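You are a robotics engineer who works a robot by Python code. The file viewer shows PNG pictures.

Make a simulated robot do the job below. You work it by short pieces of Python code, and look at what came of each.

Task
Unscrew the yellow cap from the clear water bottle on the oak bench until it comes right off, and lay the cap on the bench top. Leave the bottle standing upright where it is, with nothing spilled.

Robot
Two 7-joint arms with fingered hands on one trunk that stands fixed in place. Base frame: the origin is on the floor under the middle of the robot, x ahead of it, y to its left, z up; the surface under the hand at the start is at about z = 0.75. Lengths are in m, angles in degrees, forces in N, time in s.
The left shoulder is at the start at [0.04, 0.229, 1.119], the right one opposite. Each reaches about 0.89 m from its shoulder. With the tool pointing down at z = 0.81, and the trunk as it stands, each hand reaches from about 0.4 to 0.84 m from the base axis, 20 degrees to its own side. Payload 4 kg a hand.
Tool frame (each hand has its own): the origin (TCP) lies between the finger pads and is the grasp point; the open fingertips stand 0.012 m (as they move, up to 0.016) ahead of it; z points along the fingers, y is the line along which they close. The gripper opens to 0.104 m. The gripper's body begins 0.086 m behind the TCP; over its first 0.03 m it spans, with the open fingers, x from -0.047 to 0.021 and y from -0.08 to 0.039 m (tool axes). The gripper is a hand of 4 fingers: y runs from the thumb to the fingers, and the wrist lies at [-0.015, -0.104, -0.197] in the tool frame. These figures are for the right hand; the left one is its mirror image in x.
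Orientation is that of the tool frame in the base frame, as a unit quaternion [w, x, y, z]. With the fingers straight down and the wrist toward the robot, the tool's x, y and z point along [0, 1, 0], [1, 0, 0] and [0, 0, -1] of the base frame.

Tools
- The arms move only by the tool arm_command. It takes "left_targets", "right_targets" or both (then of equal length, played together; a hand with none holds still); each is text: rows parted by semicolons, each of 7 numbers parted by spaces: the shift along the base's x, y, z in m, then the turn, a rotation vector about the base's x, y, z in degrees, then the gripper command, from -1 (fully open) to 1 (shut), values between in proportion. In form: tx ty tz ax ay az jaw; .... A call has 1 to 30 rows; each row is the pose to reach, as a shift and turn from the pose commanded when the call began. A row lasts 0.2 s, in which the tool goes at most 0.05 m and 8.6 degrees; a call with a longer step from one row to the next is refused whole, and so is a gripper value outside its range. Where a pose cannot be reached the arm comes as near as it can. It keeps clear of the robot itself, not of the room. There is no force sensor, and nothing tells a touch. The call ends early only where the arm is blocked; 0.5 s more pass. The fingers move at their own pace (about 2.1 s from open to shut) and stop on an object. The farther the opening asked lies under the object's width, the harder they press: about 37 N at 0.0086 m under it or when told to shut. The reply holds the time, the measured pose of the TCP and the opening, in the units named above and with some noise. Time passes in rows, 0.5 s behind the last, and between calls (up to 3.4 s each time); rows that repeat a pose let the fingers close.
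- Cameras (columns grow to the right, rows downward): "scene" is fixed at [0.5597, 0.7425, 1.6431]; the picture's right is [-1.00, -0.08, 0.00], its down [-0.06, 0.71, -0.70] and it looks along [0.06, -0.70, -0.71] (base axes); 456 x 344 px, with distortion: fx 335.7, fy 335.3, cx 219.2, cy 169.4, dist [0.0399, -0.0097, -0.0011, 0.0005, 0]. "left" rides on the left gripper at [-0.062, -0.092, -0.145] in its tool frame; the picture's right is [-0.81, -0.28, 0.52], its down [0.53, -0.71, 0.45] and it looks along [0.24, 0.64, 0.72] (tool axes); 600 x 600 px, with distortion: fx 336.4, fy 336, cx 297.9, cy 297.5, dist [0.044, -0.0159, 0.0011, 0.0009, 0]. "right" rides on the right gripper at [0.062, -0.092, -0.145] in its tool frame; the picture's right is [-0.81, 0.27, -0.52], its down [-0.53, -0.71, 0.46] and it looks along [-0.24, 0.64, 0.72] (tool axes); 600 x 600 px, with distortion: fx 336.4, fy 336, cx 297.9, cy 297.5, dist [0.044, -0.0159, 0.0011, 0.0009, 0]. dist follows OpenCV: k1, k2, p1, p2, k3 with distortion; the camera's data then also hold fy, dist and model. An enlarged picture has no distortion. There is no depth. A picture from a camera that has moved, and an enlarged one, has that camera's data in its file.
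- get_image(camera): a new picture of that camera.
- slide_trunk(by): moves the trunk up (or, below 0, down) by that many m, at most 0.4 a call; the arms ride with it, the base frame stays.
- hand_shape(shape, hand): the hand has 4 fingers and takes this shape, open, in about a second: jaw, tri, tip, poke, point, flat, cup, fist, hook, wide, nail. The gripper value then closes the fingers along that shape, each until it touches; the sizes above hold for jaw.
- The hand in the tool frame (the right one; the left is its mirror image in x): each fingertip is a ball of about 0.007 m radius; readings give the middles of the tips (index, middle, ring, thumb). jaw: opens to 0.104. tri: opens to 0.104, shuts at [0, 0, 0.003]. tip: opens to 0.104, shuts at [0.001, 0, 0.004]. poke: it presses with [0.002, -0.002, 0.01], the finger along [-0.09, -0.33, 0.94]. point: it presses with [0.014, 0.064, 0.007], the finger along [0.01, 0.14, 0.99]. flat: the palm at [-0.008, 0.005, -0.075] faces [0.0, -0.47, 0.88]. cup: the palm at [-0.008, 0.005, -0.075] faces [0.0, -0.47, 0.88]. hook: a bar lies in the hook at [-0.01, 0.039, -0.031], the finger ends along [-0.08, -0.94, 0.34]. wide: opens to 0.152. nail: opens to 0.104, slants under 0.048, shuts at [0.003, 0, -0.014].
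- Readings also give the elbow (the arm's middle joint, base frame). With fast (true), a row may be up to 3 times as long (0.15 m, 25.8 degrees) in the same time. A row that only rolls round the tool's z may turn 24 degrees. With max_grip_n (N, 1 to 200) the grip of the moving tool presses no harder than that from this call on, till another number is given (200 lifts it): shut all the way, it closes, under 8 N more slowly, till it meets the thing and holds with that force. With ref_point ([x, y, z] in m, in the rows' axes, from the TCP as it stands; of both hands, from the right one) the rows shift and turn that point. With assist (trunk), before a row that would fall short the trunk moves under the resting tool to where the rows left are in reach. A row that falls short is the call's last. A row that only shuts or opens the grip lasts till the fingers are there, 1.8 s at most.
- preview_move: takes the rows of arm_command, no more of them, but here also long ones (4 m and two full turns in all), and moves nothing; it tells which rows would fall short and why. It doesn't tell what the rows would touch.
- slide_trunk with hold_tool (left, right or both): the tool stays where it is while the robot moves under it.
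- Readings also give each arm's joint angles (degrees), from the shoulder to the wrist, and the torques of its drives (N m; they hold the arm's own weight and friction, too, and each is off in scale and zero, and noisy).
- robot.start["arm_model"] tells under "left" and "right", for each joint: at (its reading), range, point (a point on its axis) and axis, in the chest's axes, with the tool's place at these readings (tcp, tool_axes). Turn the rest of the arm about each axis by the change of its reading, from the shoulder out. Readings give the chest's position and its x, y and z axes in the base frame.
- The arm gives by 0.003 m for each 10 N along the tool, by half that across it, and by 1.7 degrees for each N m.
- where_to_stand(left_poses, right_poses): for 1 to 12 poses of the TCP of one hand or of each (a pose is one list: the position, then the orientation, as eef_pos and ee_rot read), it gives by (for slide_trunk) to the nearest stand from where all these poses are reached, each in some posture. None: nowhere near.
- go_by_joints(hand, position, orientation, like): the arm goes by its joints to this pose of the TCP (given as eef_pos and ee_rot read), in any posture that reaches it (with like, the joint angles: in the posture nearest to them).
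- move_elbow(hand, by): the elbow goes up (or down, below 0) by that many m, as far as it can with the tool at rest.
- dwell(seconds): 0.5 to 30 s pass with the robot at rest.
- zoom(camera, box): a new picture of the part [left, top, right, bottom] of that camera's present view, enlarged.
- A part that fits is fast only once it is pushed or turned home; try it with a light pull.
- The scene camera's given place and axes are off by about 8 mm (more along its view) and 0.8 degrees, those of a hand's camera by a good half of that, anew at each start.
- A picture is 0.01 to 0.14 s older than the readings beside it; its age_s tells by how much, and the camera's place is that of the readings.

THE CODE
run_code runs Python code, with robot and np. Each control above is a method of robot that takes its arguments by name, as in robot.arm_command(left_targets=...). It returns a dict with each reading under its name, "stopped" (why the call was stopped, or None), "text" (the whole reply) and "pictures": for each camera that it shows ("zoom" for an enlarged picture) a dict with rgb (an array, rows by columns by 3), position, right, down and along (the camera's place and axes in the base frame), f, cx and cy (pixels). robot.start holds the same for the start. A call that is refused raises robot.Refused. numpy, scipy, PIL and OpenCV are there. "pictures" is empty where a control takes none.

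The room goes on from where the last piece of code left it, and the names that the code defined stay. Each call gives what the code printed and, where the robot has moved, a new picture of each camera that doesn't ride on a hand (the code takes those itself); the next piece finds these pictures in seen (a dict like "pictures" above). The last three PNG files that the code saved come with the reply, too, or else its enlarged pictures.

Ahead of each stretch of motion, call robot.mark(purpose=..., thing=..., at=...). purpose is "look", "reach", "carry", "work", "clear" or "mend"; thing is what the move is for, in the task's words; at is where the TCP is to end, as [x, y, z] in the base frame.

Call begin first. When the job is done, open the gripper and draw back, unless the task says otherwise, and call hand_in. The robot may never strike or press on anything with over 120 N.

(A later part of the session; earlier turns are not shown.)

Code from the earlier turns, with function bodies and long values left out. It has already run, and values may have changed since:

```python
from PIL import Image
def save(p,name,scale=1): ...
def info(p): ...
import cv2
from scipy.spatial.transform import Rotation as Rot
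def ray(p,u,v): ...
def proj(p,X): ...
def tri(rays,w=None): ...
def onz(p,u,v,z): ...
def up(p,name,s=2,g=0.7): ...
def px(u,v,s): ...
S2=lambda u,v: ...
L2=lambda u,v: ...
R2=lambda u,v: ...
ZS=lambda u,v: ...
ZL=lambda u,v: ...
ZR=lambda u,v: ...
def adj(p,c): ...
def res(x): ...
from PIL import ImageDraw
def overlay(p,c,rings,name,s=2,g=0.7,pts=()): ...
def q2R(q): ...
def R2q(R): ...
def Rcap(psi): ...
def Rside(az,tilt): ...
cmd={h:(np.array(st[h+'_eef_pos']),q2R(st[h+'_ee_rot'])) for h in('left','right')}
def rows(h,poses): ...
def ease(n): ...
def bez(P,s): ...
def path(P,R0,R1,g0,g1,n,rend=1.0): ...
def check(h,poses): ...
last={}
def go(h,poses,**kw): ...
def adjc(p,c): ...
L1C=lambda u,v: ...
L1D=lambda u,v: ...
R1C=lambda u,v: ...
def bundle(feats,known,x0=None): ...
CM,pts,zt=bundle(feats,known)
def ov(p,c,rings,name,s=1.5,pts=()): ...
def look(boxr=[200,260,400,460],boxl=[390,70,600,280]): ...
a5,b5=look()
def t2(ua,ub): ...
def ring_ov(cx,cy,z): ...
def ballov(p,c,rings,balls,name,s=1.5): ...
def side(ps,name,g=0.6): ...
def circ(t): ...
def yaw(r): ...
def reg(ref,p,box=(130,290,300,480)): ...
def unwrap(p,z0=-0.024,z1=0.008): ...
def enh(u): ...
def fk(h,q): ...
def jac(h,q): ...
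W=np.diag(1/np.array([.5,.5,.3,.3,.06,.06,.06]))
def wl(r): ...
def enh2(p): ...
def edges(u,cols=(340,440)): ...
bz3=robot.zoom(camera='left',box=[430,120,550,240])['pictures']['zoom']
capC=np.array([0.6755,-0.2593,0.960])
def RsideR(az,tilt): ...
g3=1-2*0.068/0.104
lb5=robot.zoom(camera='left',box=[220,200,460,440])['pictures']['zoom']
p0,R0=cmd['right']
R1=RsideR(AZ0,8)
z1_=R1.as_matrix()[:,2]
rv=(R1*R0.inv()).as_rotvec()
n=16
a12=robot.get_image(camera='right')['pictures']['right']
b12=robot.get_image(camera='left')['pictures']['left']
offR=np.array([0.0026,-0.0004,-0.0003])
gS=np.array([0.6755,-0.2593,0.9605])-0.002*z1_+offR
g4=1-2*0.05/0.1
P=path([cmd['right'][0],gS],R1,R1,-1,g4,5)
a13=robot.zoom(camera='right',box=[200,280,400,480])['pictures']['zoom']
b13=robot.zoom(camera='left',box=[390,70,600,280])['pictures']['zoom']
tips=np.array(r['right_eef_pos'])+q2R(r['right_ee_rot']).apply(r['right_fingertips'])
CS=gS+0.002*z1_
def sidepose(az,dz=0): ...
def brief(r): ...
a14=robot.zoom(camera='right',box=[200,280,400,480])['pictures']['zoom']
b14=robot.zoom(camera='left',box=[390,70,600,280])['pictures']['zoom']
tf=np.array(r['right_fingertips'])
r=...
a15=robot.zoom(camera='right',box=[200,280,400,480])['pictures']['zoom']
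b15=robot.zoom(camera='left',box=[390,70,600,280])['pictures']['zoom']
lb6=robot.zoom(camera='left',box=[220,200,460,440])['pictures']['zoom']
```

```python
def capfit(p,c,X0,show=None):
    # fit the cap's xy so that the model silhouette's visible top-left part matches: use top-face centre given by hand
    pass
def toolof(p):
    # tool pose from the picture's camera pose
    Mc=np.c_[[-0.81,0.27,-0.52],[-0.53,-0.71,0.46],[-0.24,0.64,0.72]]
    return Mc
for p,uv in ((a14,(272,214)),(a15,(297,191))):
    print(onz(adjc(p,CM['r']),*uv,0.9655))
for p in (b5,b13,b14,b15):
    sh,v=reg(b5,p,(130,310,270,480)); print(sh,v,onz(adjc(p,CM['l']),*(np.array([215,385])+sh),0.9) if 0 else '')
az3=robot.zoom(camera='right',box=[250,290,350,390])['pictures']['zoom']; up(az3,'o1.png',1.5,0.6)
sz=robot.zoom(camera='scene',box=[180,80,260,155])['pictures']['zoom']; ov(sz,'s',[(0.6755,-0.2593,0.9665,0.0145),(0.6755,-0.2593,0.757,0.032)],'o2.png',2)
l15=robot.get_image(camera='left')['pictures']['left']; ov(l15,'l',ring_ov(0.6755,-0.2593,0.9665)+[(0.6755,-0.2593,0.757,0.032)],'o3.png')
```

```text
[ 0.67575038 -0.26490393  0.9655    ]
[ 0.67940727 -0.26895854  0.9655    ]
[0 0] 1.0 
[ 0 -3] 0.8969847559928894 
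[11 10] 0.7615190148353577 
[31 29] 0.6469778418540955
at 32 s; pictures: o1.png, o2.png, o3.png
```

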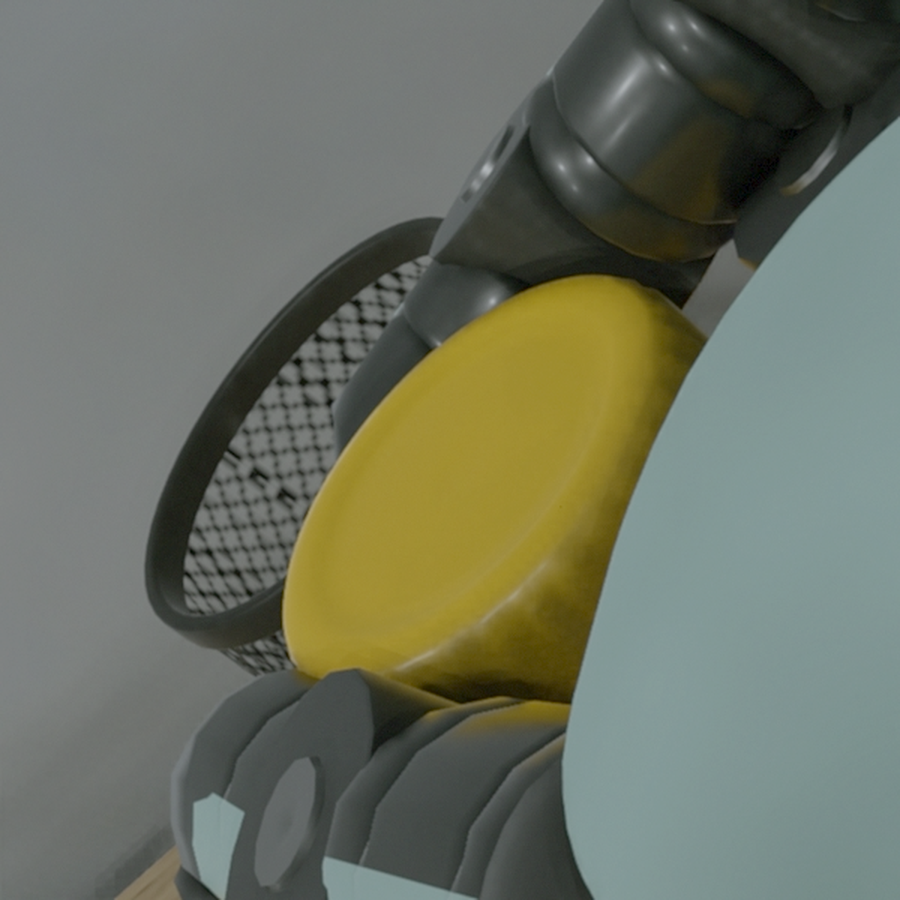

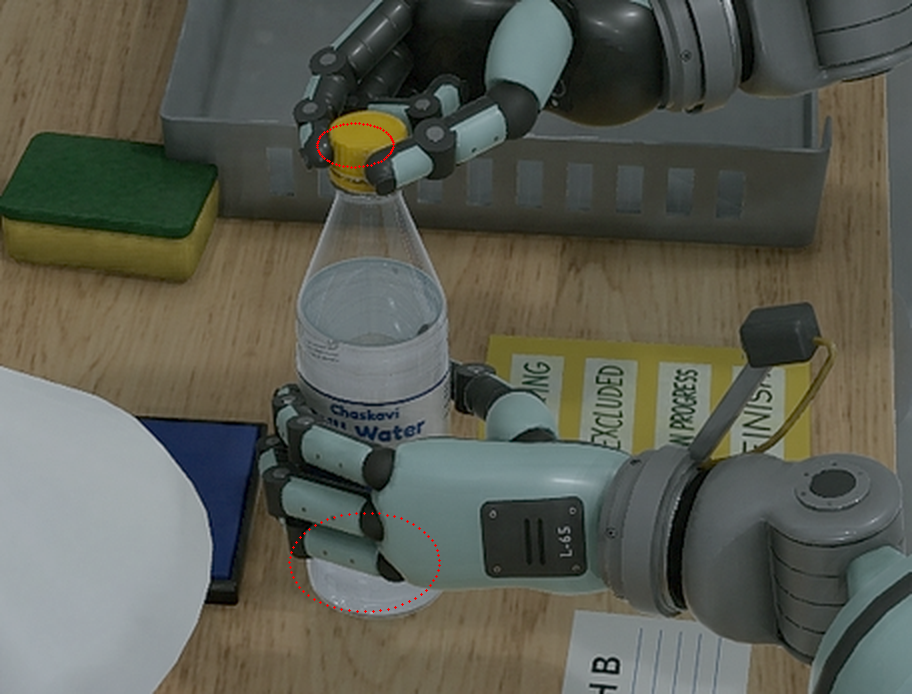

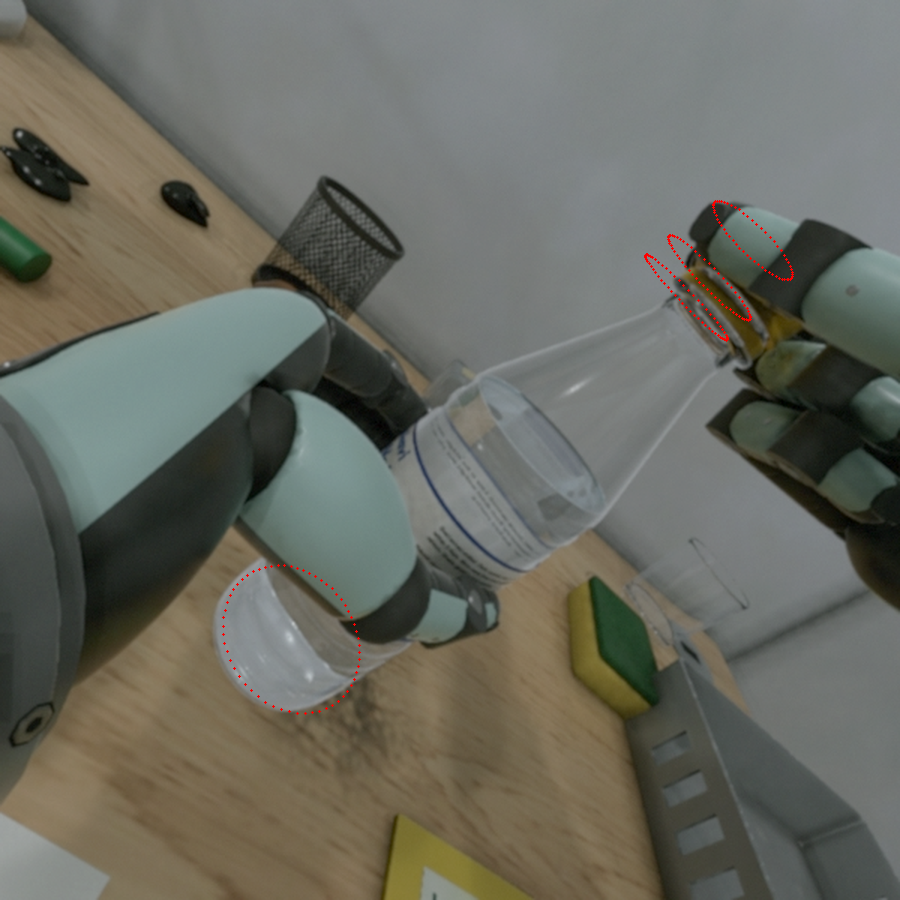

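```python
def sidepose2(az,ct,dz=0):
    R=RsideR(az,8); d=R.apply(ct); d[2]=0; return (CS-d+[0,0,dz],R,1)
ct0=np.array([0,0,0.002]); ct1=np.array([0,0.002,-0.012])
P=[sidepose2(a,ct0+(ct1-ct0)*s,dz=-0.002*s) for a,s in ((66,0.4),(71,0.8),(77,1))]
r=go('right',P); brief(r)
def shots():
    a=robot.zoom(camera='right',box=[200,280,400,480])['pictures']['zoom']; b=robot.zoom(camera='left',box=[390,70,600,280])['pictures']['zoom']
    lb=robot.zoom(camera='left',box=[220,200,460,440])['pictures']['zoom']; s=robot.zoom(camera='scene',box=[180,80,260,155])['pictures']['zoom']
    return a,b,lb,s
a16,b16,lb7,s16=shots()
side([a16,b16],'o1.png'); side([lb5,lb7],'o2.png'); up(s16,'o3.png',2)
print(reg(b5,b16,(130,310,270,480)))
```

```text
t: 33.2
left_eef_pos: [0.6738, -0.2614, 0.8422]
left_ee_rot: [0.545, 0.389, 0.675, -0.308]
left_grip_width: 0.0461
left_shape: jaw
left_fingertips: [[-0.006, 0.0327, 0.0046], [0.011, 0.0342, 0.0035], [0.0274, 0.0336, 0.0002], [-0.0018, -0.0322, 0.0029]]
left_joint angles: [52.5, -14.0, -74.2, 50.5, -36.4, -39.4, 170.2]
left_joint torques: [18.09, -8.96, 5.9, 3.75, -0.55, -0.14, 0.04]
left_elbow: [0.3029, 0.1187, 0.9258]
right_eef_pos: [0.6752, -0.2469, 0.9584]
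right_ee_rot: [-0.407, 0.592, 0.469, 0.514]
right_grip_width: 0.0211
right_shape: tip
right_fingertips: [[0.001, 0.0139, 0.0018], [-0.0091, -0.0019, -0.0593], [-0.0255, -0.0038, -0.0654], [0.0025, -0.0102, 0.0006]]
right_joint angles: [67.3, 60.5, -80.9, 84.4, 10.1, 16.3, 152.1]
right_joint torques: [15.08, 5.37, 6.9, 1.2, 0.02, 0.08, 0.03]
right_elbow: [0.2225, -0.5153, 1.05]
right joints allow a turn about the tool's z of: [20.0, -70.0]
trunk travel left (down, up): [-0.325, 0.182]
chest position: [0.0145, 0.0004, 1.1191]
chest axes: [[0.9999, 0.0, -0.0135], [0.0, 1.0, -0.0001], [0.0135, 0.0001, 0.9999]]
R [0.6752, -0.2469, 0.9584] 0.0211 [[0.001, 0.0139, 0.0018], [0.0025, -0.0102, 0.0006]] az 76.8 [15.08, 5.37, 6.9, 1.2, 0.02, 0.08, 0.03]
L [0.6738, -0.2614, 0.8422] [0.545, 0.389, 0.675, -0.308] [18.09, -8.96, 5.9, 3.75, -0.55, -0.14, 0.04] [-1.64  2.23  1.9  -0.34 -0.09 -0.34]
(array([10,  5]), 0.6217778325080872)
at 33 s; pictures: scene, o1.png, o2.png, o3.png
```

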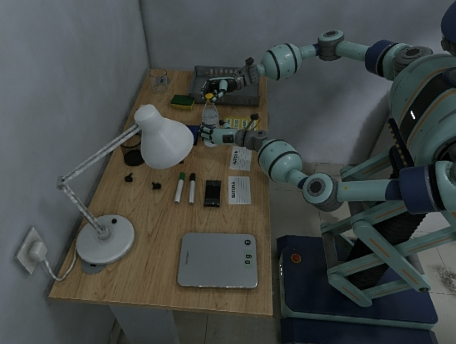

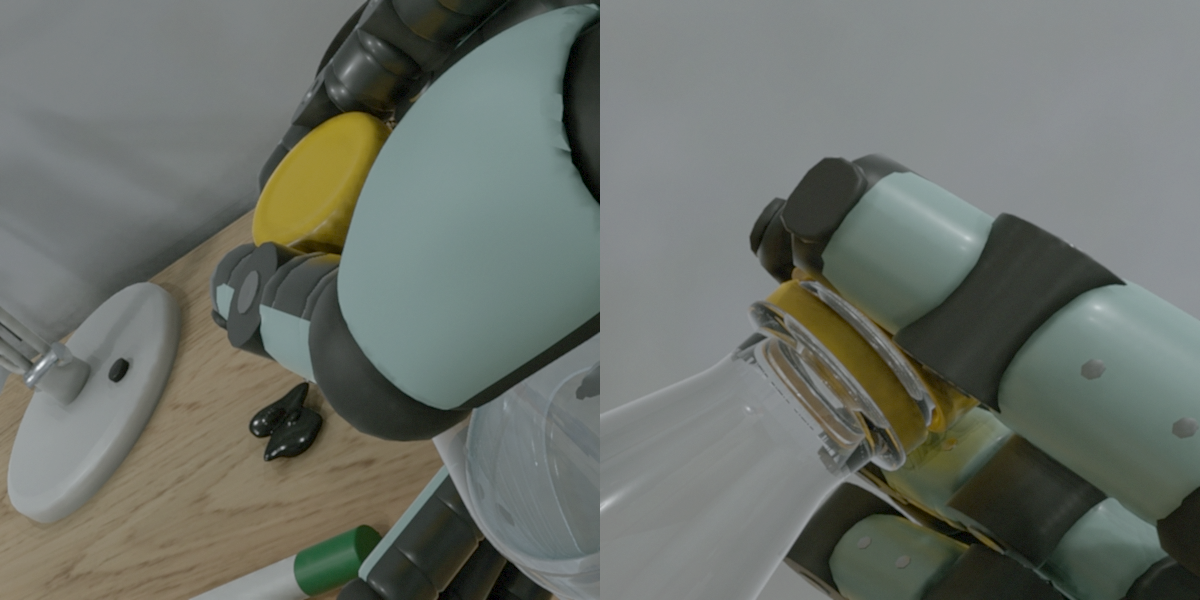

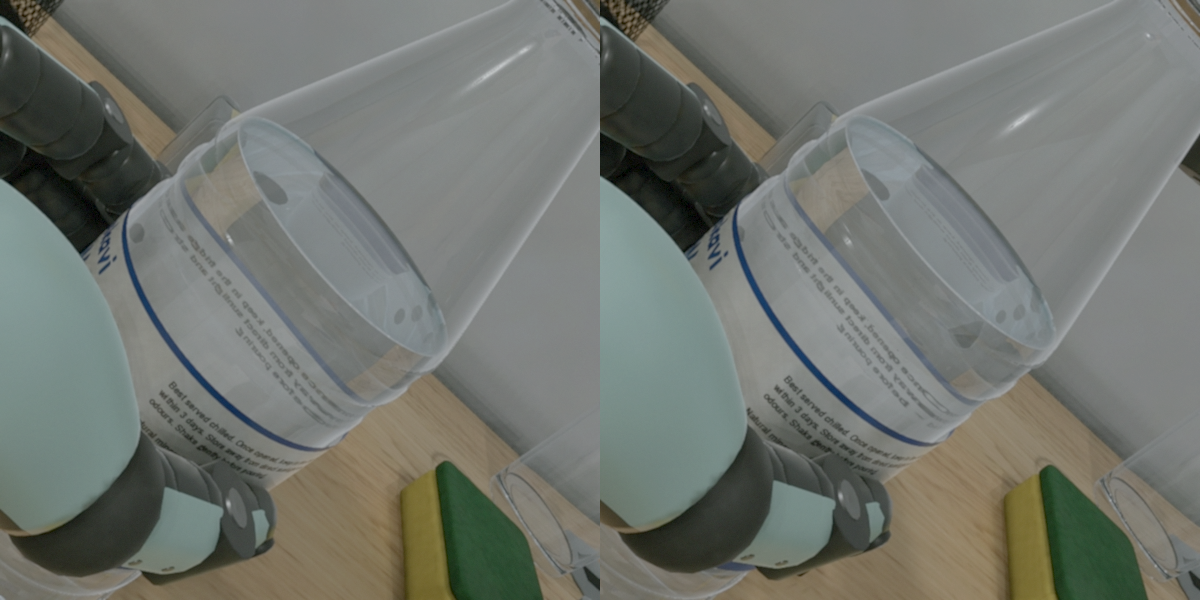

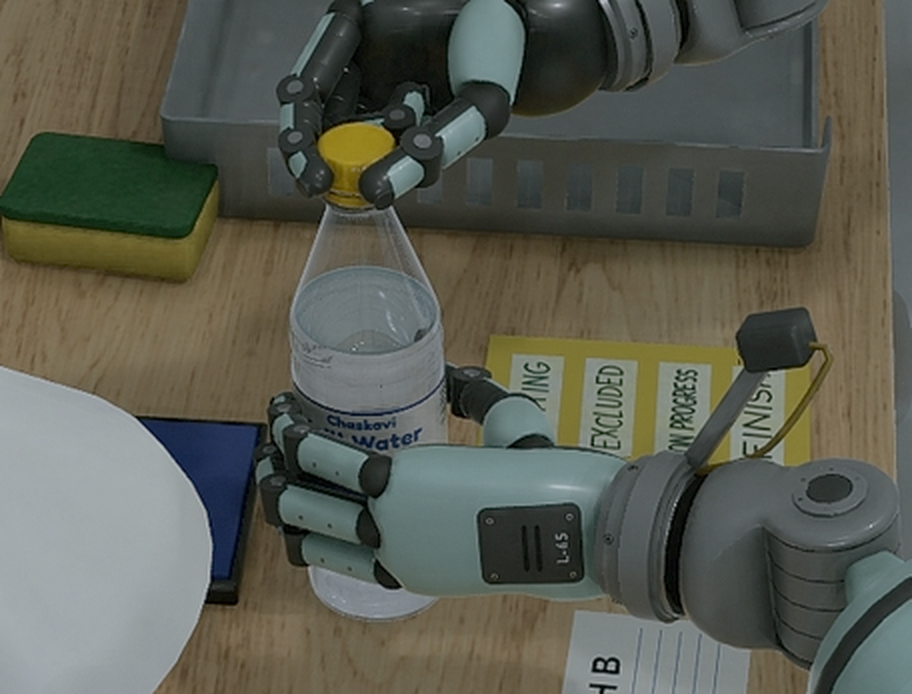

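```python
bz4=robot.zoom(camera='left',box=[430,120,550,240])['pictures']['zoom']
side([bz3,bz4],'o1.png',0.55)
U=[unwrap(p) for p in (b5,b13,b14,b15,b16)]
Image.fromarray(np.vstack([(255*(u[150:320]/255.)**.6).astype(np.uint8) for u in U])).save('o2.png')
for u in U:
    for cols in ((300,380),(380,460),(460,540)):
        e=edges(u[190:290],cols); print('   ',e,np.round(np.diff(e),2))
    print()
```

```text
[0 0] 0.9999978542327881
[ 1 -3] 0.8886435031890869
[11 10] 0.7064975500106812
[30 29] 0.5704628825187683
[14  2] 0.5909928679466248
    [2.538, 4.467, 8.411] [1.93 3.94]
    [2.557, 4.484, 8.42] [1.93 3.94]
    [2.623, 4.576, 8.45] [1.95 3.87]

    [2.489, 4.352, 8.272] [1.86 3.92]
    [2.507, 4.397, 8.301] [1.89 3.9 ]
    [2.556, 4.485, 8.287] [1.93 3.8 ]

    [0.753, 2.029, 2.5, 4.442, 8.217] [1.28 0.47 1.94 3.78]
    [0.987, 1.249, 2.579, 4.484, 8.3] [0.26 1.33 1.9  3.82]
    [2.614, 4.494, 8.327] [1.88 3.83]

    [0.678, 1.304, 2.13, 2.468, 4.473, 7.997, 9.619] [0.63 0.83 0.34 2.   3.52 1.62]
    [2.069, 2.647, 4.647, 8.205, 9.802] [0.58 2.   3.56 1.6 ]
    [0.209, 1.509, 2.886, 4.82, 8.433] [1.3  1.38 1.93 3.61]

    [1.851, 2.739, 4.688, 8.309, 9.872] [0.89 1.95 3.62 1.56]
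    [2.346, 2.793, 4.69, 8.349] [0.45 1.9  3.66]
    [2.411, 2.937, 5.044, 8.445] [0.53 2.11 3.4 ]
at 33 s; pictures: o1.png, o2.png
```

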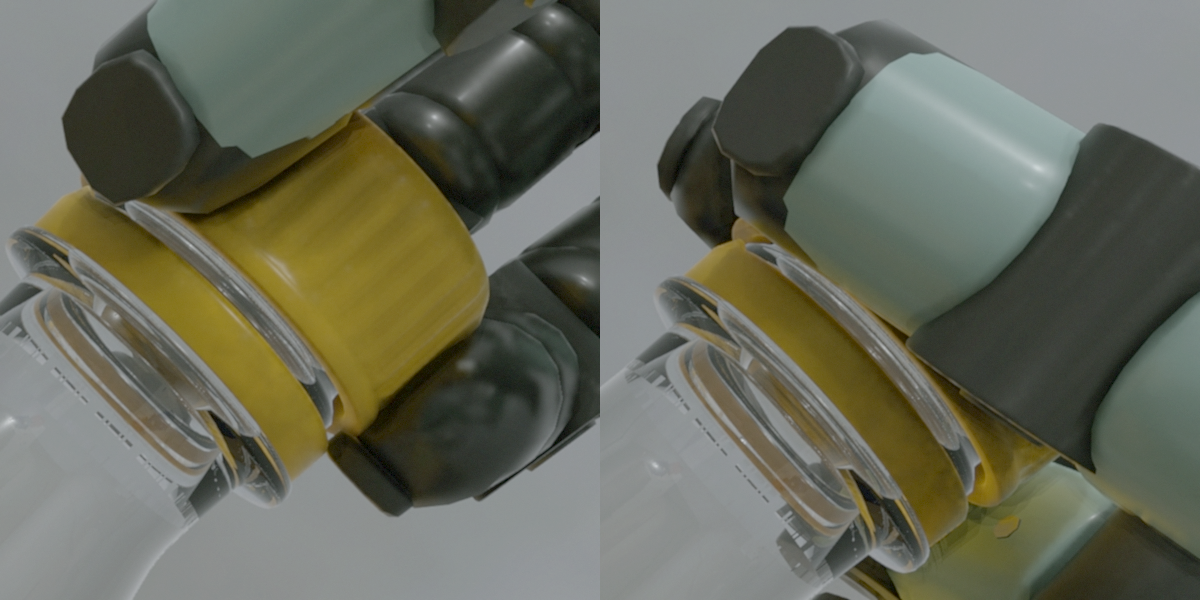

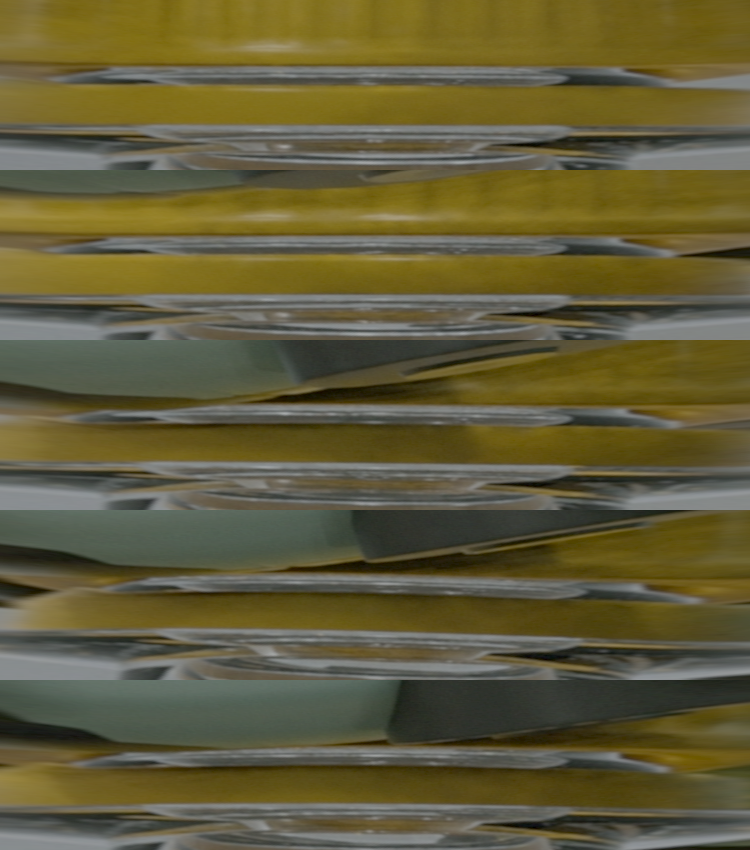

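```python
ct2=np.array([0,0.002,-0.016])
P=[sidepose2(a,ct1+(ct2-ct1)*s,dz=-0.002) for a,s in ((82,0.5),(88,0.8),(94,1))]
r=go('right',P); brief(r)
a17,b17,lb8,s17=shots(); bz5=robot.zoom(camera='left',box=[430,120,550,240])['pictures']['zoom']
side([a17,bz5],'o1.png'); side([lb7,lb8],'o2.png'); up(s17,'o3.png',2)
u=unwrap(b17)
for cols in ((300,380),(380,460),(460,540)):
    e=edges(u[190:290],cols); print('   ',e,np.round(np.diff(e),2))
```

```text
t: 34.3
left_eef_pos: [0.674, -0.2611, 0.842]
left_ee_rot: [0.547, 0.386, 0.677, -0.306]
left_grip_width: 0.0461
left_shape: jaw
left_fingertips: [[-0.006, 0.0327, 0.0046], [0.0115, 0.0343, 0.0031], [0.0281, 0.0343, 0.0001], [-0.0018, -0.0322, 0.0029]]
left_joint angles: [52.3, -14.2, -74.1, 50.5, -36.6, -40.1, 170.2]
left_joint torques: [18.36, -9.51, 5.96, 4.3, -0.52, 0.16, -0.07]
left_elbow: [0.302, 0.1142, 0.9266]
right_eef_pos: [0.6719, -0.2433, 0.9587]
right_ee_rot: [-0.476, 0.519, 0.551, 0.448]
right_grip_width: 0.0194
right_shape: tip
right_fingertips: [[0.0006, 0.011, 0.0006], [-0.01, -0.0017, -0.0621], [-0.0255, -0.0038, -0.0654], [0.0024, -0.0108, -0.0009]]
right_joint angles: [75.3, 53.3, -90.4, 66.0, 3.5, 43.0, 159.5]
right_joint torques: [16.2, 3.07, 6.67, 1.44, 0.4, 0.73, -0.11]
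right_elbow: [0.2631, -0.489, 1.0602]
right joints allow a turn about the tool's z of: [10.0, -40.0]
trunk travel left (down, up): [-0.325, 0.182]
chest position: [0.0149, 0.0004, 1.1191]
chest axes: [[0.9999, 0.0, -0.0139], [0.0, 1.0, -0.0001], [0.0139, 0.0001, 0.9999]]
R [0.6719, -0.2433, 0.9587] 0.0194 [[0.0006, 0.011, 0.0006], [0.0024, -0.0108, -0.0009]] az 93.4 [16.2, 3.07, 6.67, 1.44, 0.4, 0.73, -0.11]
L [0.674, -0.2611, 0.842] [0.547, 0.386, 0.677, -0.306] [18.36, -9.51, 5.96, 4.3, -0.52, 0.16, -0.07] [-2.6   2.96  3.67 -0.03  0.37 -0.69]
[ 7 -9] 0.5270921587944031
    [2.5, 2.711, 4.672, 8.385] [0.21 1.96 3.71]
    [1.893, 2.211, 2.412, 2.774, 4.94, 8.401] [0.32 0.2  0.36 2.17 3.46]
    [2.413, 2.911, 4.917, 8.502] [0.5  2.01 3.59]
at 34 s; pictures: scene, o1.png, o2.png, o3.png
```

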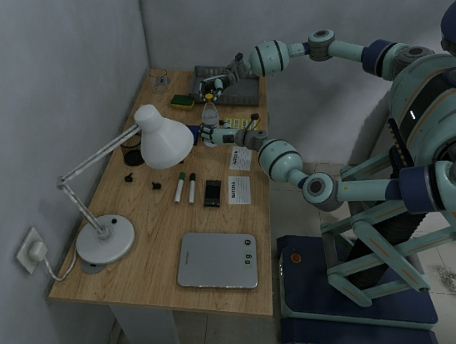

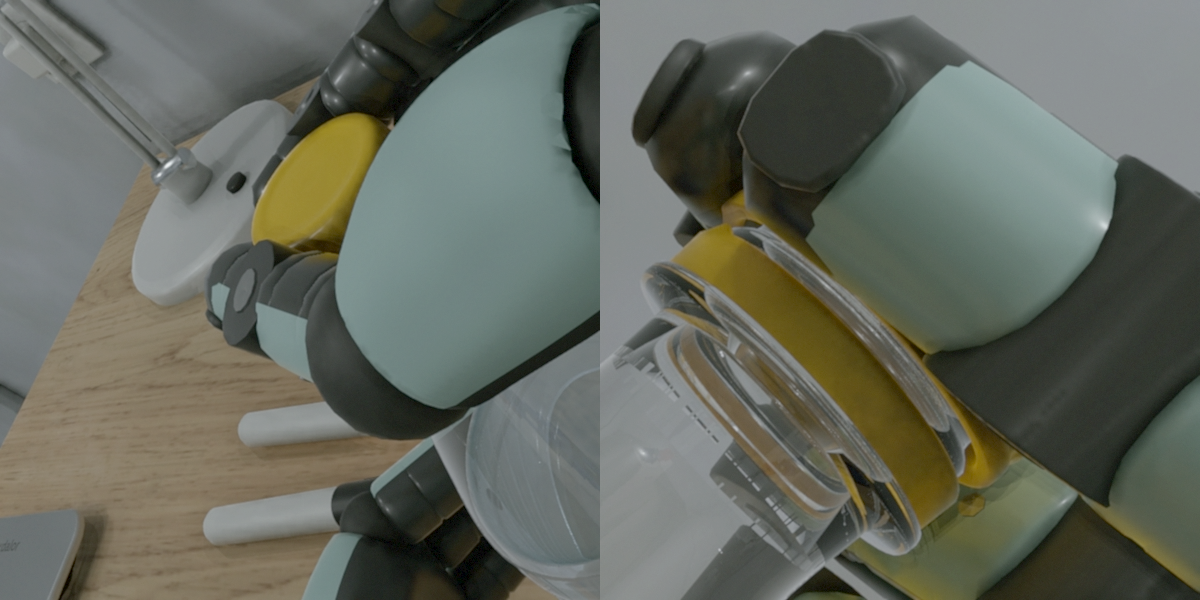

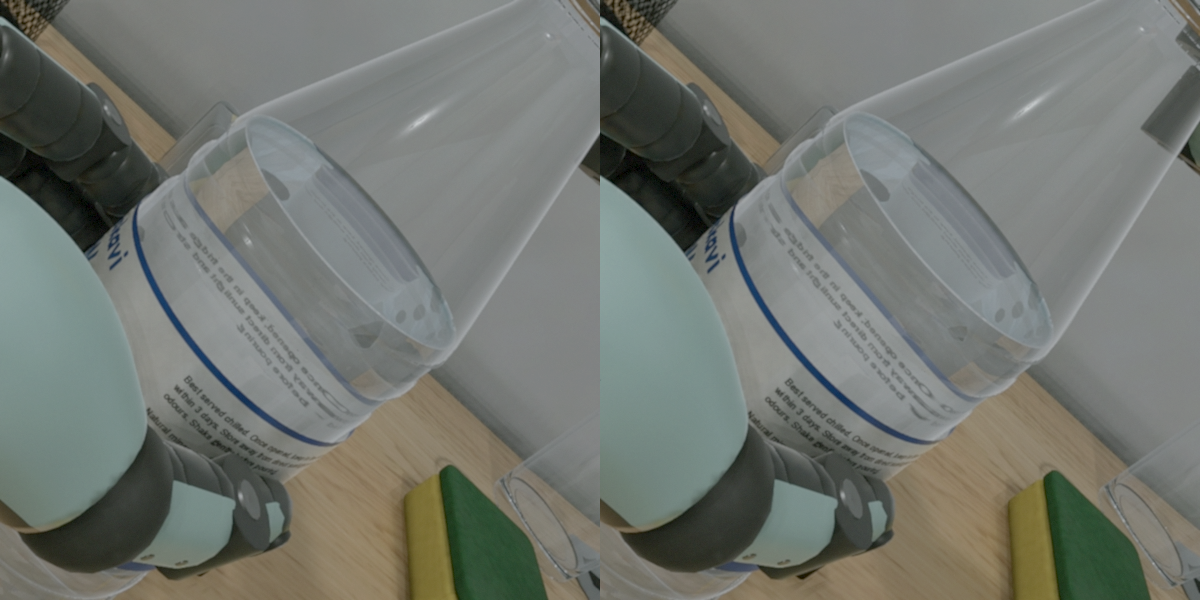

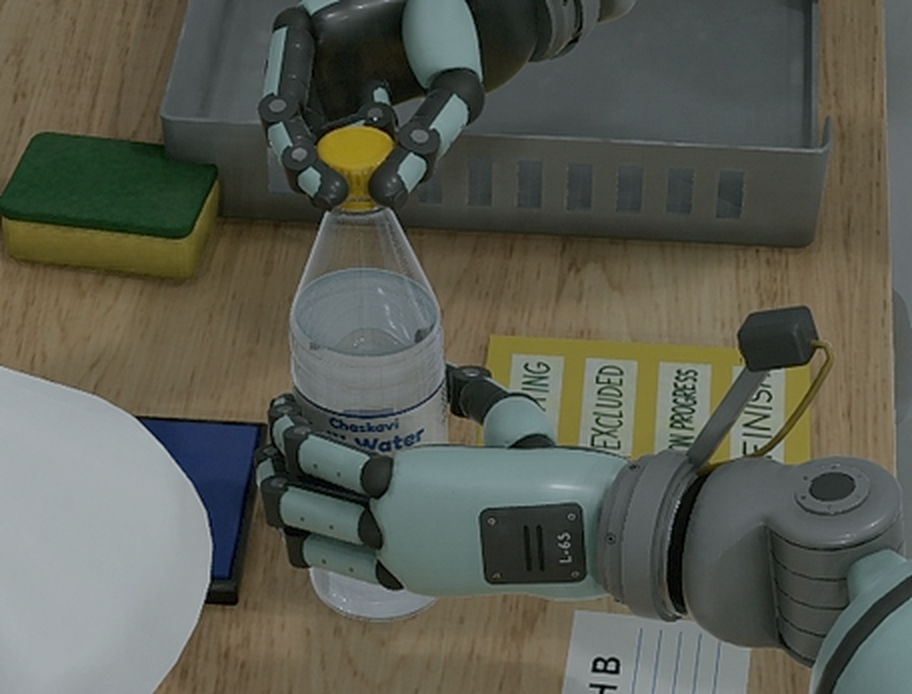

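```python
def ribs():
    return (robot.zoom(camera='right',box=[270,300,370,400])['pictures']['zoom'],robot.zoom(camera='scene',box=[180,75,240,120])['pictures']['zoom'])
ra,sa=ribs()
r=go('right',[sidepose2(99.6,ct2,dz=-0.002)]); brief(r)
rb,sb=ribs(); bz6=robot.zoom(camera='left',box=[430,120,550,240])['pictures']['zoom']
side([ra,rb],'o1.png')
def crop(p,box,s,g=0.6):
    a=(255*(p['rgb']/255.)**g).astype(np.uint8)[box[1]:box[3],box[0]:box[2]]; return cv2.resize(a,None,fx=s,fy=s,interpolation=cv2.INTER_CUBIC)
print(sa['rgb'].shape)
Image.fromarray(np.hstack([crop(p,(170,100,290,220),5) for p in (sa,sb)])).save('o2.png')
side([bz5,bz6],'o3.png')
```

```text
t: 34.9
left_eef_pos: [0.6737, -0.2613, 0.8422]
left_ee_rot: [0.547, 0.386, 0.677, -0.306]
left_grip_width: 0.0461
left_shape: jaw
left_fingertips: [[-0.006, 0.0327, 0.0046], [0.0115, 0.0343, 0.0031], [0.0281, 0.0343, 0.0001], [-0.0018, -0.0322, 0.0029]]
left_joint angles: [52.3, -14.3, -74.1, 50.5, -36.7, -40.2, 170.3]
left_joint torques: [18.98, -9.91, 6.0, 3.67, -0.61, 0.11, 0.01]
left_elbow: [0.302, 0.1142, 0.9266]
right_eef_pos: [0.6709, -0.2437, 0.9578]
right_ee_rot: [-0.497, 0.492, 0.576, 0.424]
right_grip_width: 0.0182
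right_shape: tip
right_fingertips: [[0.0013, 0.0101, 0.0004], [-0.0094, -0.0026, -0.0631], [-0.0255, -0.0038, -0.0654], [0.0027, -0.0117, 0.0007]]
right_joint angles: [76.4, 49.7, -91.4, 58.2, 1.9, 52.4, 160.6]
right_joint torques: [17.44, 2.91, 6.13, 0.48, 0.51, 0.8, 0.02]
right_elbow: [0.2782, -0.4722, 1.0607]
right joints allow a turn about the tool's z of: [10.0, -30.0]
trunk travel left (down, up): [-0.325, 0.182]
chest position: [0.0147, 0.0004, 1.1191]
chest axes: [[0.9999, 0.0, -0.0137], [0.0, 1.0, -0.0001], [0.0137, 0.0001, 0.9999]]
R [0.6709, -0.2437, 0.9578] 0.0182 [[0.0013, 0.0101, 0.0004], [0.0027, -0.0117, 0.0007]] az 99.0 [17.44, 2.91, 6.13, 0.48, 0.51, 0.8, 0.02]
L [0.6737, -0.2613, 0.8422] [0.547, 0.386, 0.677, -0.306] [18.98, -9.91, 6.0, 3.67, -0.61, 0.11, 0.01] [ 3.19 -2.64  1.06 -0.35 -0.2  -0.21]
(347, 456, 3)
at 35 s; pictures: scene, o1.png, o2.png, o3.png
```

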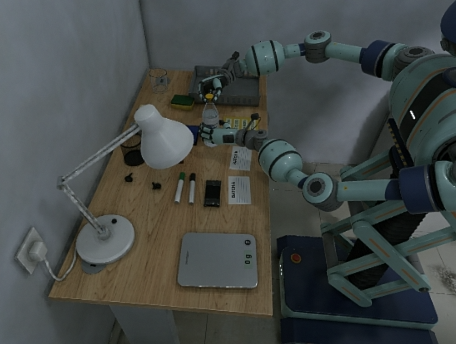

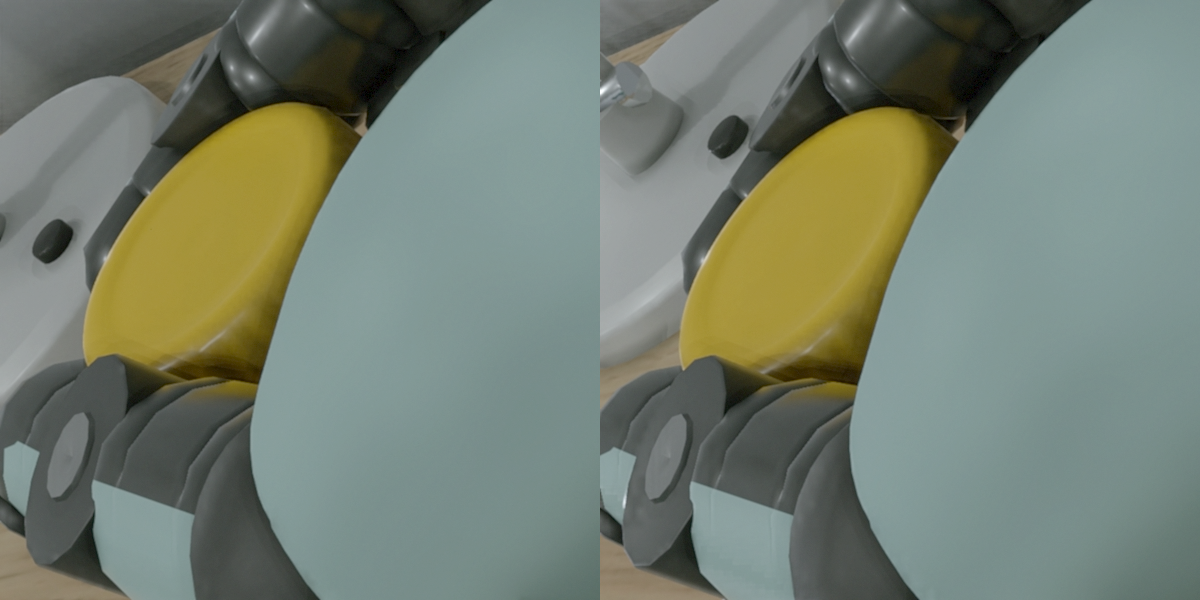

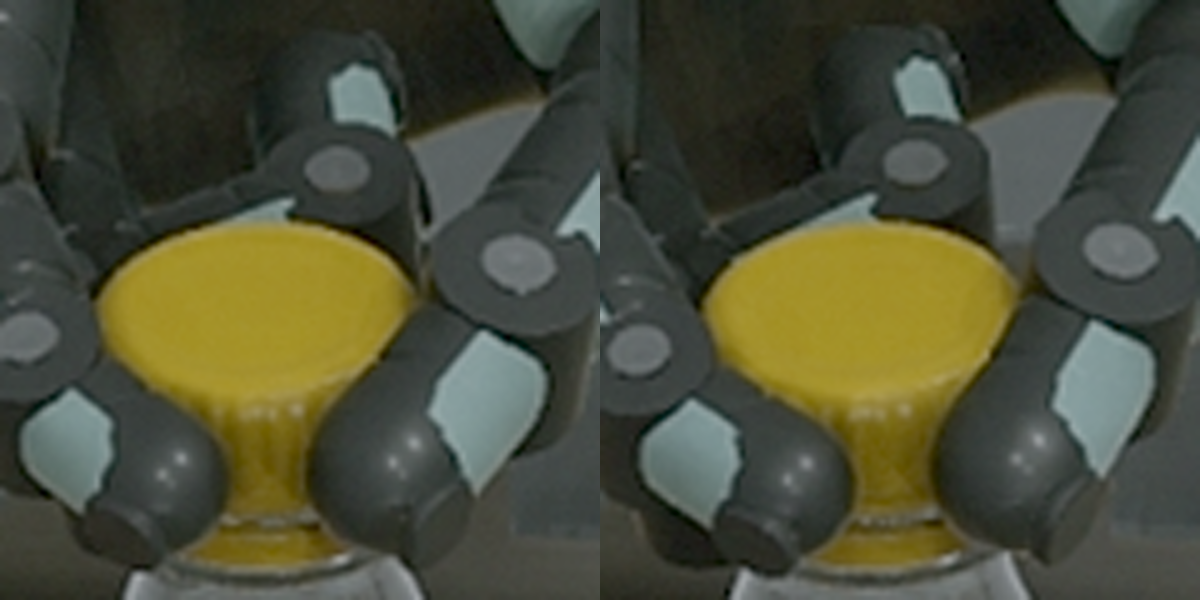

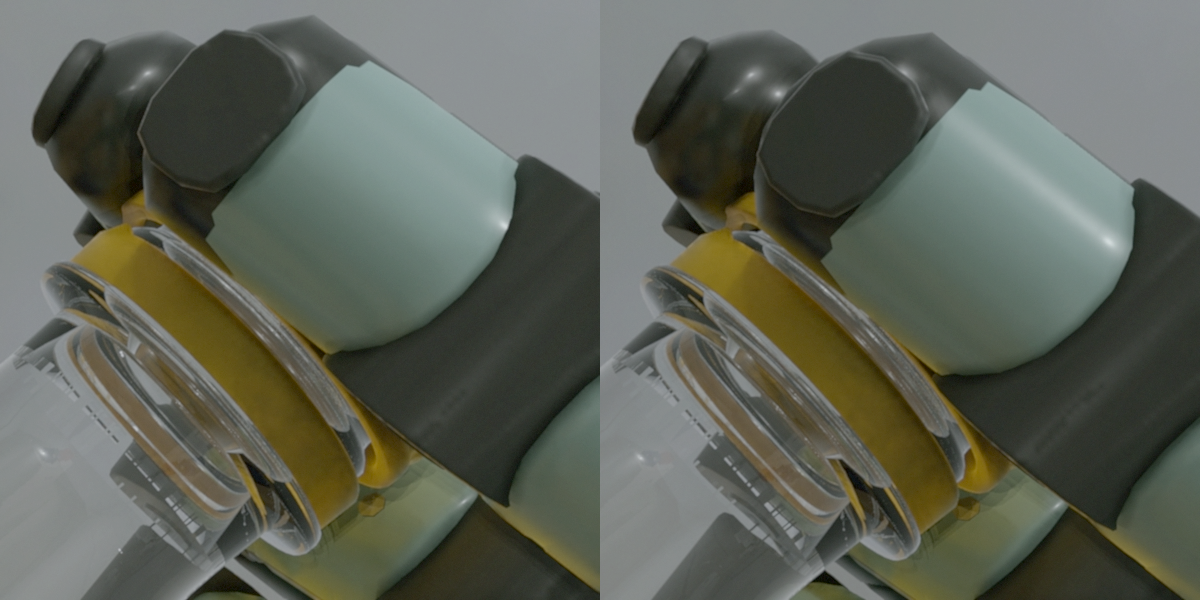

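```python
rb_=last['r']
p0,R0=cmd['right']; zc0=R0.as_matrix()[:,2]
AZH=56; RH=RsideR(AZH,4)
def hookpose(az,ct,g,dz=0,tilt=4):
    R=RsideR(az,tilt); return (capW+offR-R.apply(ct)+[0,0,dz],R,g)
capW=np.array([0.6755,-0.2593,0.9603])
pre=hookpose(AZH,[-0.0255,-0.004,0.04],-0.4)
robot.mark(purpose='clear',thing='yellow cap',at=list(map(float,pre[0])))
r=go('right',[(p0,R0,-0.2)])
Jr=jac('right',r['right_joint angles'])
print('wrench before release',np.round(np.linalg.lstsq(W@Jr.T,W@(np.array(rb_['right_joint torques'])-np.array(r['right_joint torques'])),rcond=None)[0],2)); brief(r)
c_start=R0.inv().apply(capW+offR-p0); print(c_start)
P=[]
n=10
for i,s in enumerate(ease(n)):
    sz_=min(1,s*1.6); sx=np.clip((s-0.1)/0.9,0,1)
    ct=np.array([c_start[0]+(-0.0255-c_start[0])*sx, c_start[1]+(-0.004-c_start[1])*sx, c_start[2]+(0.04-c_start[2])*sz_])
    P.append(hookpose(99.6+(AZH-99.6)*s,ct,-0.2-0.3*s,tilt=8-4*s))
print(check('right',P)); pv=robot.preview_move(right_targets=rows('right',P)); print(pv['text'])
if 'every row is in reach' in pv['text'] and check('right',P)[1]<8.6:
    r=go('right',P)
    r=robot.hand_shape(shape='hook',hand='right'); last['r']=r; print(r['right_fingertips'],r['right_grip_width'],r['right_eef_pos'],r['right_ee_rot'],cmd['right'][0])
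    a18=robot.get_image(camera='right')['pictures']['right']; b18=robot.get_image(camera='left')['pictures']['left']
    tips=np.array(r['right_eef_pos'])+q2R(r['right_ee_rot']).apply(r['right_fingertips'])
    ballov(a18,'r',ring_ov(0.6755,-0.2593,0.9665),tips,'o1.png'); ballov(b18,'l',ring_ov(0.6755,-0.2593,0.9665),tips,'o2.png')
    s18=robot.zoom(camera='scene',box=[190,55,290,145])['pictures']['zoom']; ballov(s18,'s',ring_ov(0.6755,-0.2593,0.9665),tips,'o3.png',2)
```

```text
t: 36.6
left_eef_pos: [0.6745, -0.2594, 0.8421]
left_ee_rot: [0.546, 0.387, 0.674, -0.313]
left_grip_width: 0.0459
left_shape: jaw
left_fingertips: [[-0.0048, 0.0328, 0.0037], [0.0127, 0.0349, 0.0032], [0.0281, 0.0343, 0.0001], [-0.0005, -0.0311, 0.0025]]
left_joint angles: [52.4, -13.5, -74.0, 51.1, -36.1, -39.3, 170.2]
left_joint torques: [17.4, -11.74, 4.7, 4.75, -0.44, 0.7, -0.43]
left_elbow: [0.3031, 0.1188, 0.9264]
right_eef_pos: [0.6705, -0.2456, 0.958]
right_ee_rot: [-0.501, 0.487, 0.577, 0.423]
right_grip_width: 0.0621
right_shape: tip
right_fingertips: [[0.0005, 0.038, 0.0042], [-0.0093, -0.0044, -0.0451], [-0.0254, -0.0072, -0.0554], [0.0, -0.0392, 0.0031]]
right_joint angles: [76.3, 49.2, -91.4, 56.9, 2.0, 54.0, 160.6]
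right_joint torques: [19.35, 1.56, 6.34, 1.58, 0.65, 0.3, -0.01]
right_elbow: [0.2819, -0.4703, 1.0597]
right joints allow a turn about the tool's z of: [10.0, -30.0]
trunk travel left (down, up): [-0.325, 0.182]
chest position: [0.0146, 0.0005, 1.1191]
chest axes: [[0.9999, 0.0, -0.0135], [0.0, 1.0, -0.0002], [0.0135, 0.0002, 0.9999]]
wrench before release [ 3.57 -4.94 -2.92  0.67 -0.08  1.62]
R [0.6705, -0.2456, 0.958] 0.0621 [[0.0005, 0.038, 0.0042], [0.0, -0.0392, 0.0031]] az 99.7 [19.35, 1.56, 6.34, 1.58, 0.65, 0.3, -0.01]
L [0.6745, -0.2594, 0.8421] [0.546, 0.387, 0.674, -0.313] [17.4, -11.74, 4.7, 4.75, -0.44, 0.7, -0.43] [-2.38 -2.08  2.08  0.36  0.47 -0.35]
[-0.00042262  0.002      -0.01594061]
(np.float64(0.0143), np.float64(6.63))
every row is in reach
right fingertips at the last pose, as now bent (base frame): [[0.692, -0.312, 0.988], [0.628, -0.329, 0.982], [0.619, -0.336, 0.967], [0.626, -0.269, 0.988]]
t: 39.1
left_eef_pos: [0.6743, -0.2624, 0.842]
left_ee_rot: [0.545, 0.389, 0.673, -0.314]
left_grip_width: 0.0461
left_shape: jaw
left_fingertips: [[-0.006, 0.0328, 0.0041], [0.0112, 0.0339, 0.0036], [0.0278, 0.0349, 0.0002], [0.0002, -0.0323, 0.0025]]
left_joint angles: [52.4, -13.9, -74.1, 50.7, -36.2, -39.1, 170.2]
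left_joint torques: [18.5, -9.25, 5.86, 3.12, -0.47, -0.3, -0.26]
left_elbow: [0.3034, 0.1184, 0.9269]
right_eef_pos: [0.6585, -0.2934, 0.9887]
right_ee_rot: [-0.32, 0.647, 0.344, 0.601]
right_grip_width: 0.0773
right_shape: tip
right_fingertips: [[0.0004, 0.046, 0.0043], [-0.0093, -0.0043, -0.0475], [-0.0254, -0.0072, -0.0554], [0.0007, -0.0465, 0.003]]
right_joint angles: [32.2, 61.7, -36.1, 103.0, 14.9, -11.7, 138.9]
right_joint torques: [13.08, 11.2, 8.26, 3.36, -0.31, 0.69, -0.05]
right_elbow: [0.1555, -0.5266, 0.9802]
right joints allow a turn about the tool's z of: [170.0, -130.0]
trunk travel left (down, up): [-0.325, 0.182]
chest position: [0.0144, 0.0003, 1.1191]
chest axes: [[0.9999, 0.0001, -0.0134], [-0.0001, 1.0, 0.0], [0.0134, 0.0, 0.9999]]
[[0.008, 0.0339, -0.016], [-0.0108, 0.0377, -0.0098], [-0.0276, 0.0345, -0.0141], [0.0479, 0.0503, -0.0423]] 0.0402 [0.6586, -0.2933, 0.9888] [-0.32, 0.646, 0.345, 0.601] [ 0.66009761 -0.29354281  0.98822814]
at 41 s; pictures: scene, o1.png, o2.png, o3.png
```

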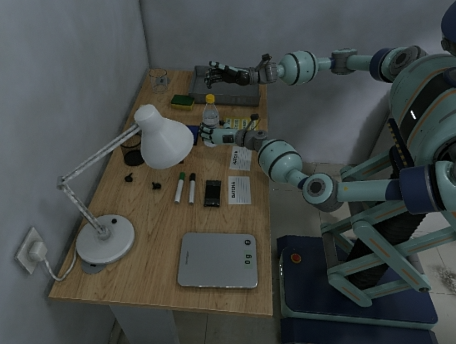

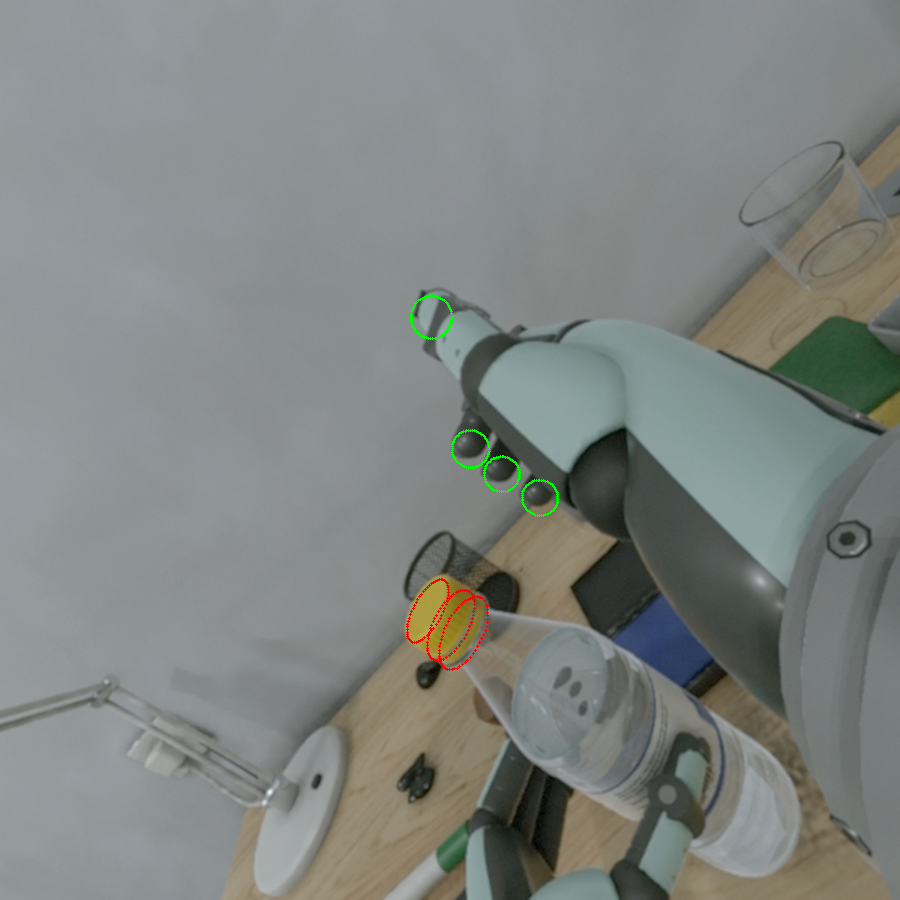

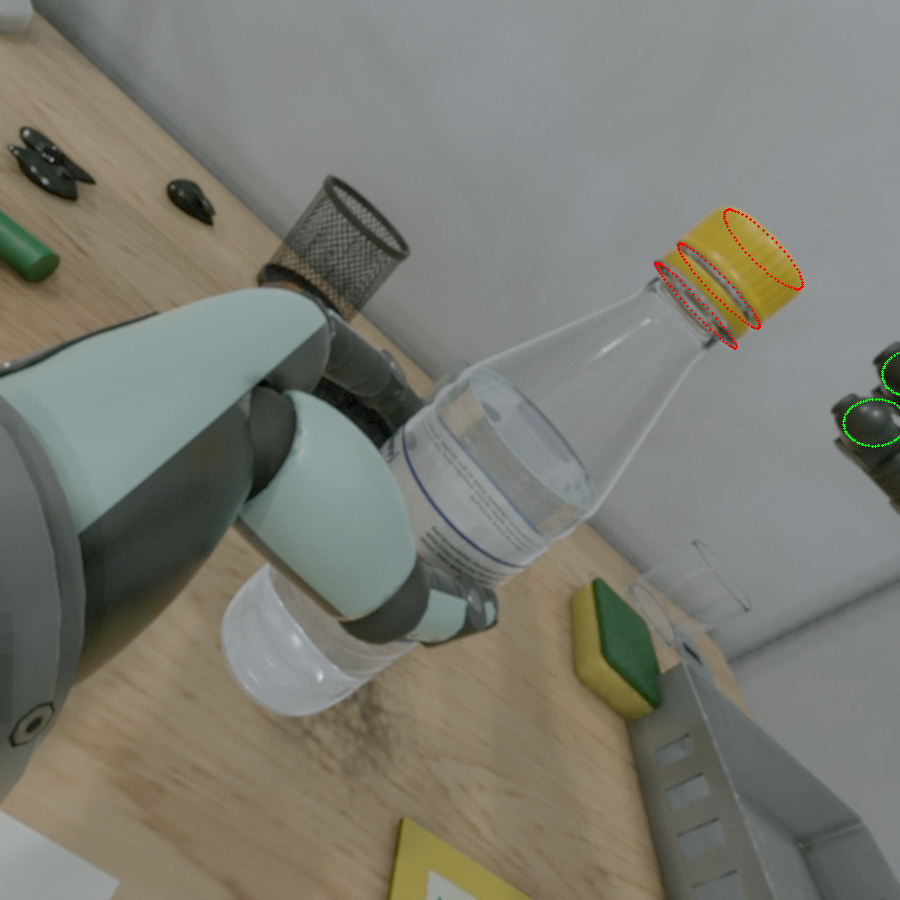

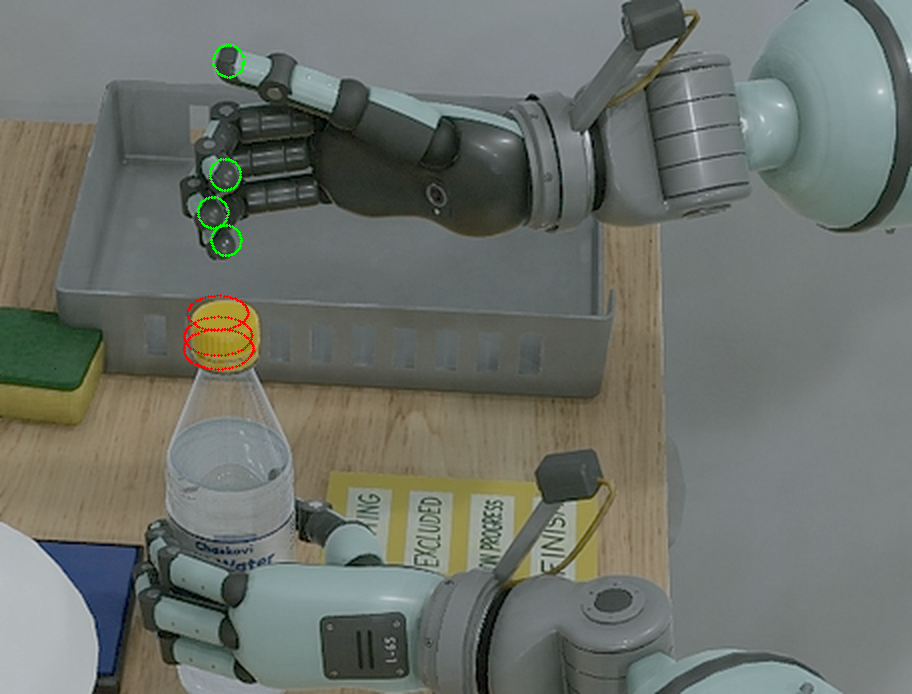

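```python
s19=robot.zoom(camera='scene',box=[200,55,260,100])['pictures']['zoom']
r=last['r']; T0=np.array(r['right_eef_pos']); TR=q2R(r['right_ee_rot'])
q=adjc(s19,CM['s']); im=Image.fromarray((255*(s19['rgb']/255.)**0.55).astype(np.uint8)).resize((456*3,347*3),Image.LANCZOS); d=ImageDraw.Draw(im)
def dot(P,col,r=4,txt=None):
    u,v=(proj(q,T0+TR.apply(P))[0]+.5)*3-.5; d.ellipse([u-r,v-r,u+r,v+r],outline=col,width=2)
    if txt: d.text((u+5,v),txt,fill=col)
for t in r['right_fingertips']: dot(t,(0,255,0))
dot([-0.008,0.005,-0.075],(255,0,0),txt='palm'); dot([-0.027,0.005,-0.075],(255,0,0),txt='palm-27'); dot([-0.01,0.039,-0.031],(255,255,0),txt='bar')
for y,z in ((0.03,-0.07),(0.02,-0.075),(0.06,-0.045),(0.055,-0.025)): dot([-0.027,y,z],(0,255,255),txt='%d,%d'%(y*1e3,z*1e3))
im.save('o1.png')
for n,uv in (('ringMCP',(322,192)),('ringPIP',(205,201))):
    o,dd=ray(adjc(s18,CM['s']),*px(*uv,2)); ot=TR.inv().apply(o-T0); dt=TR.inv().apply(dd)
    for xx in (-0.024,-0.027,-0.03): print(n,np.round(ot+dt*(xx-ot[0])/dt[0],4))
a19=robot.zoom(camera='right',box=[280,200,520,440])['pictures']['zoom']; up(a19,'o2.png',1.5,0.55)
```

```text
ringMCP [-0.024   0.0183 -0.067 ]
ringMCP [-0.027   0.021  -0.0704]
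ringMCP [-0.03    0.0238 -0.0737]
ringPIP [-0.024   0.0598 -0.0289]
ringPIP [-0.027   0.0627 -0.0321]
ringPIP [-0.03    0.0657 -0.0353]
at 41 s; pictures: o1.png, o2.png
```

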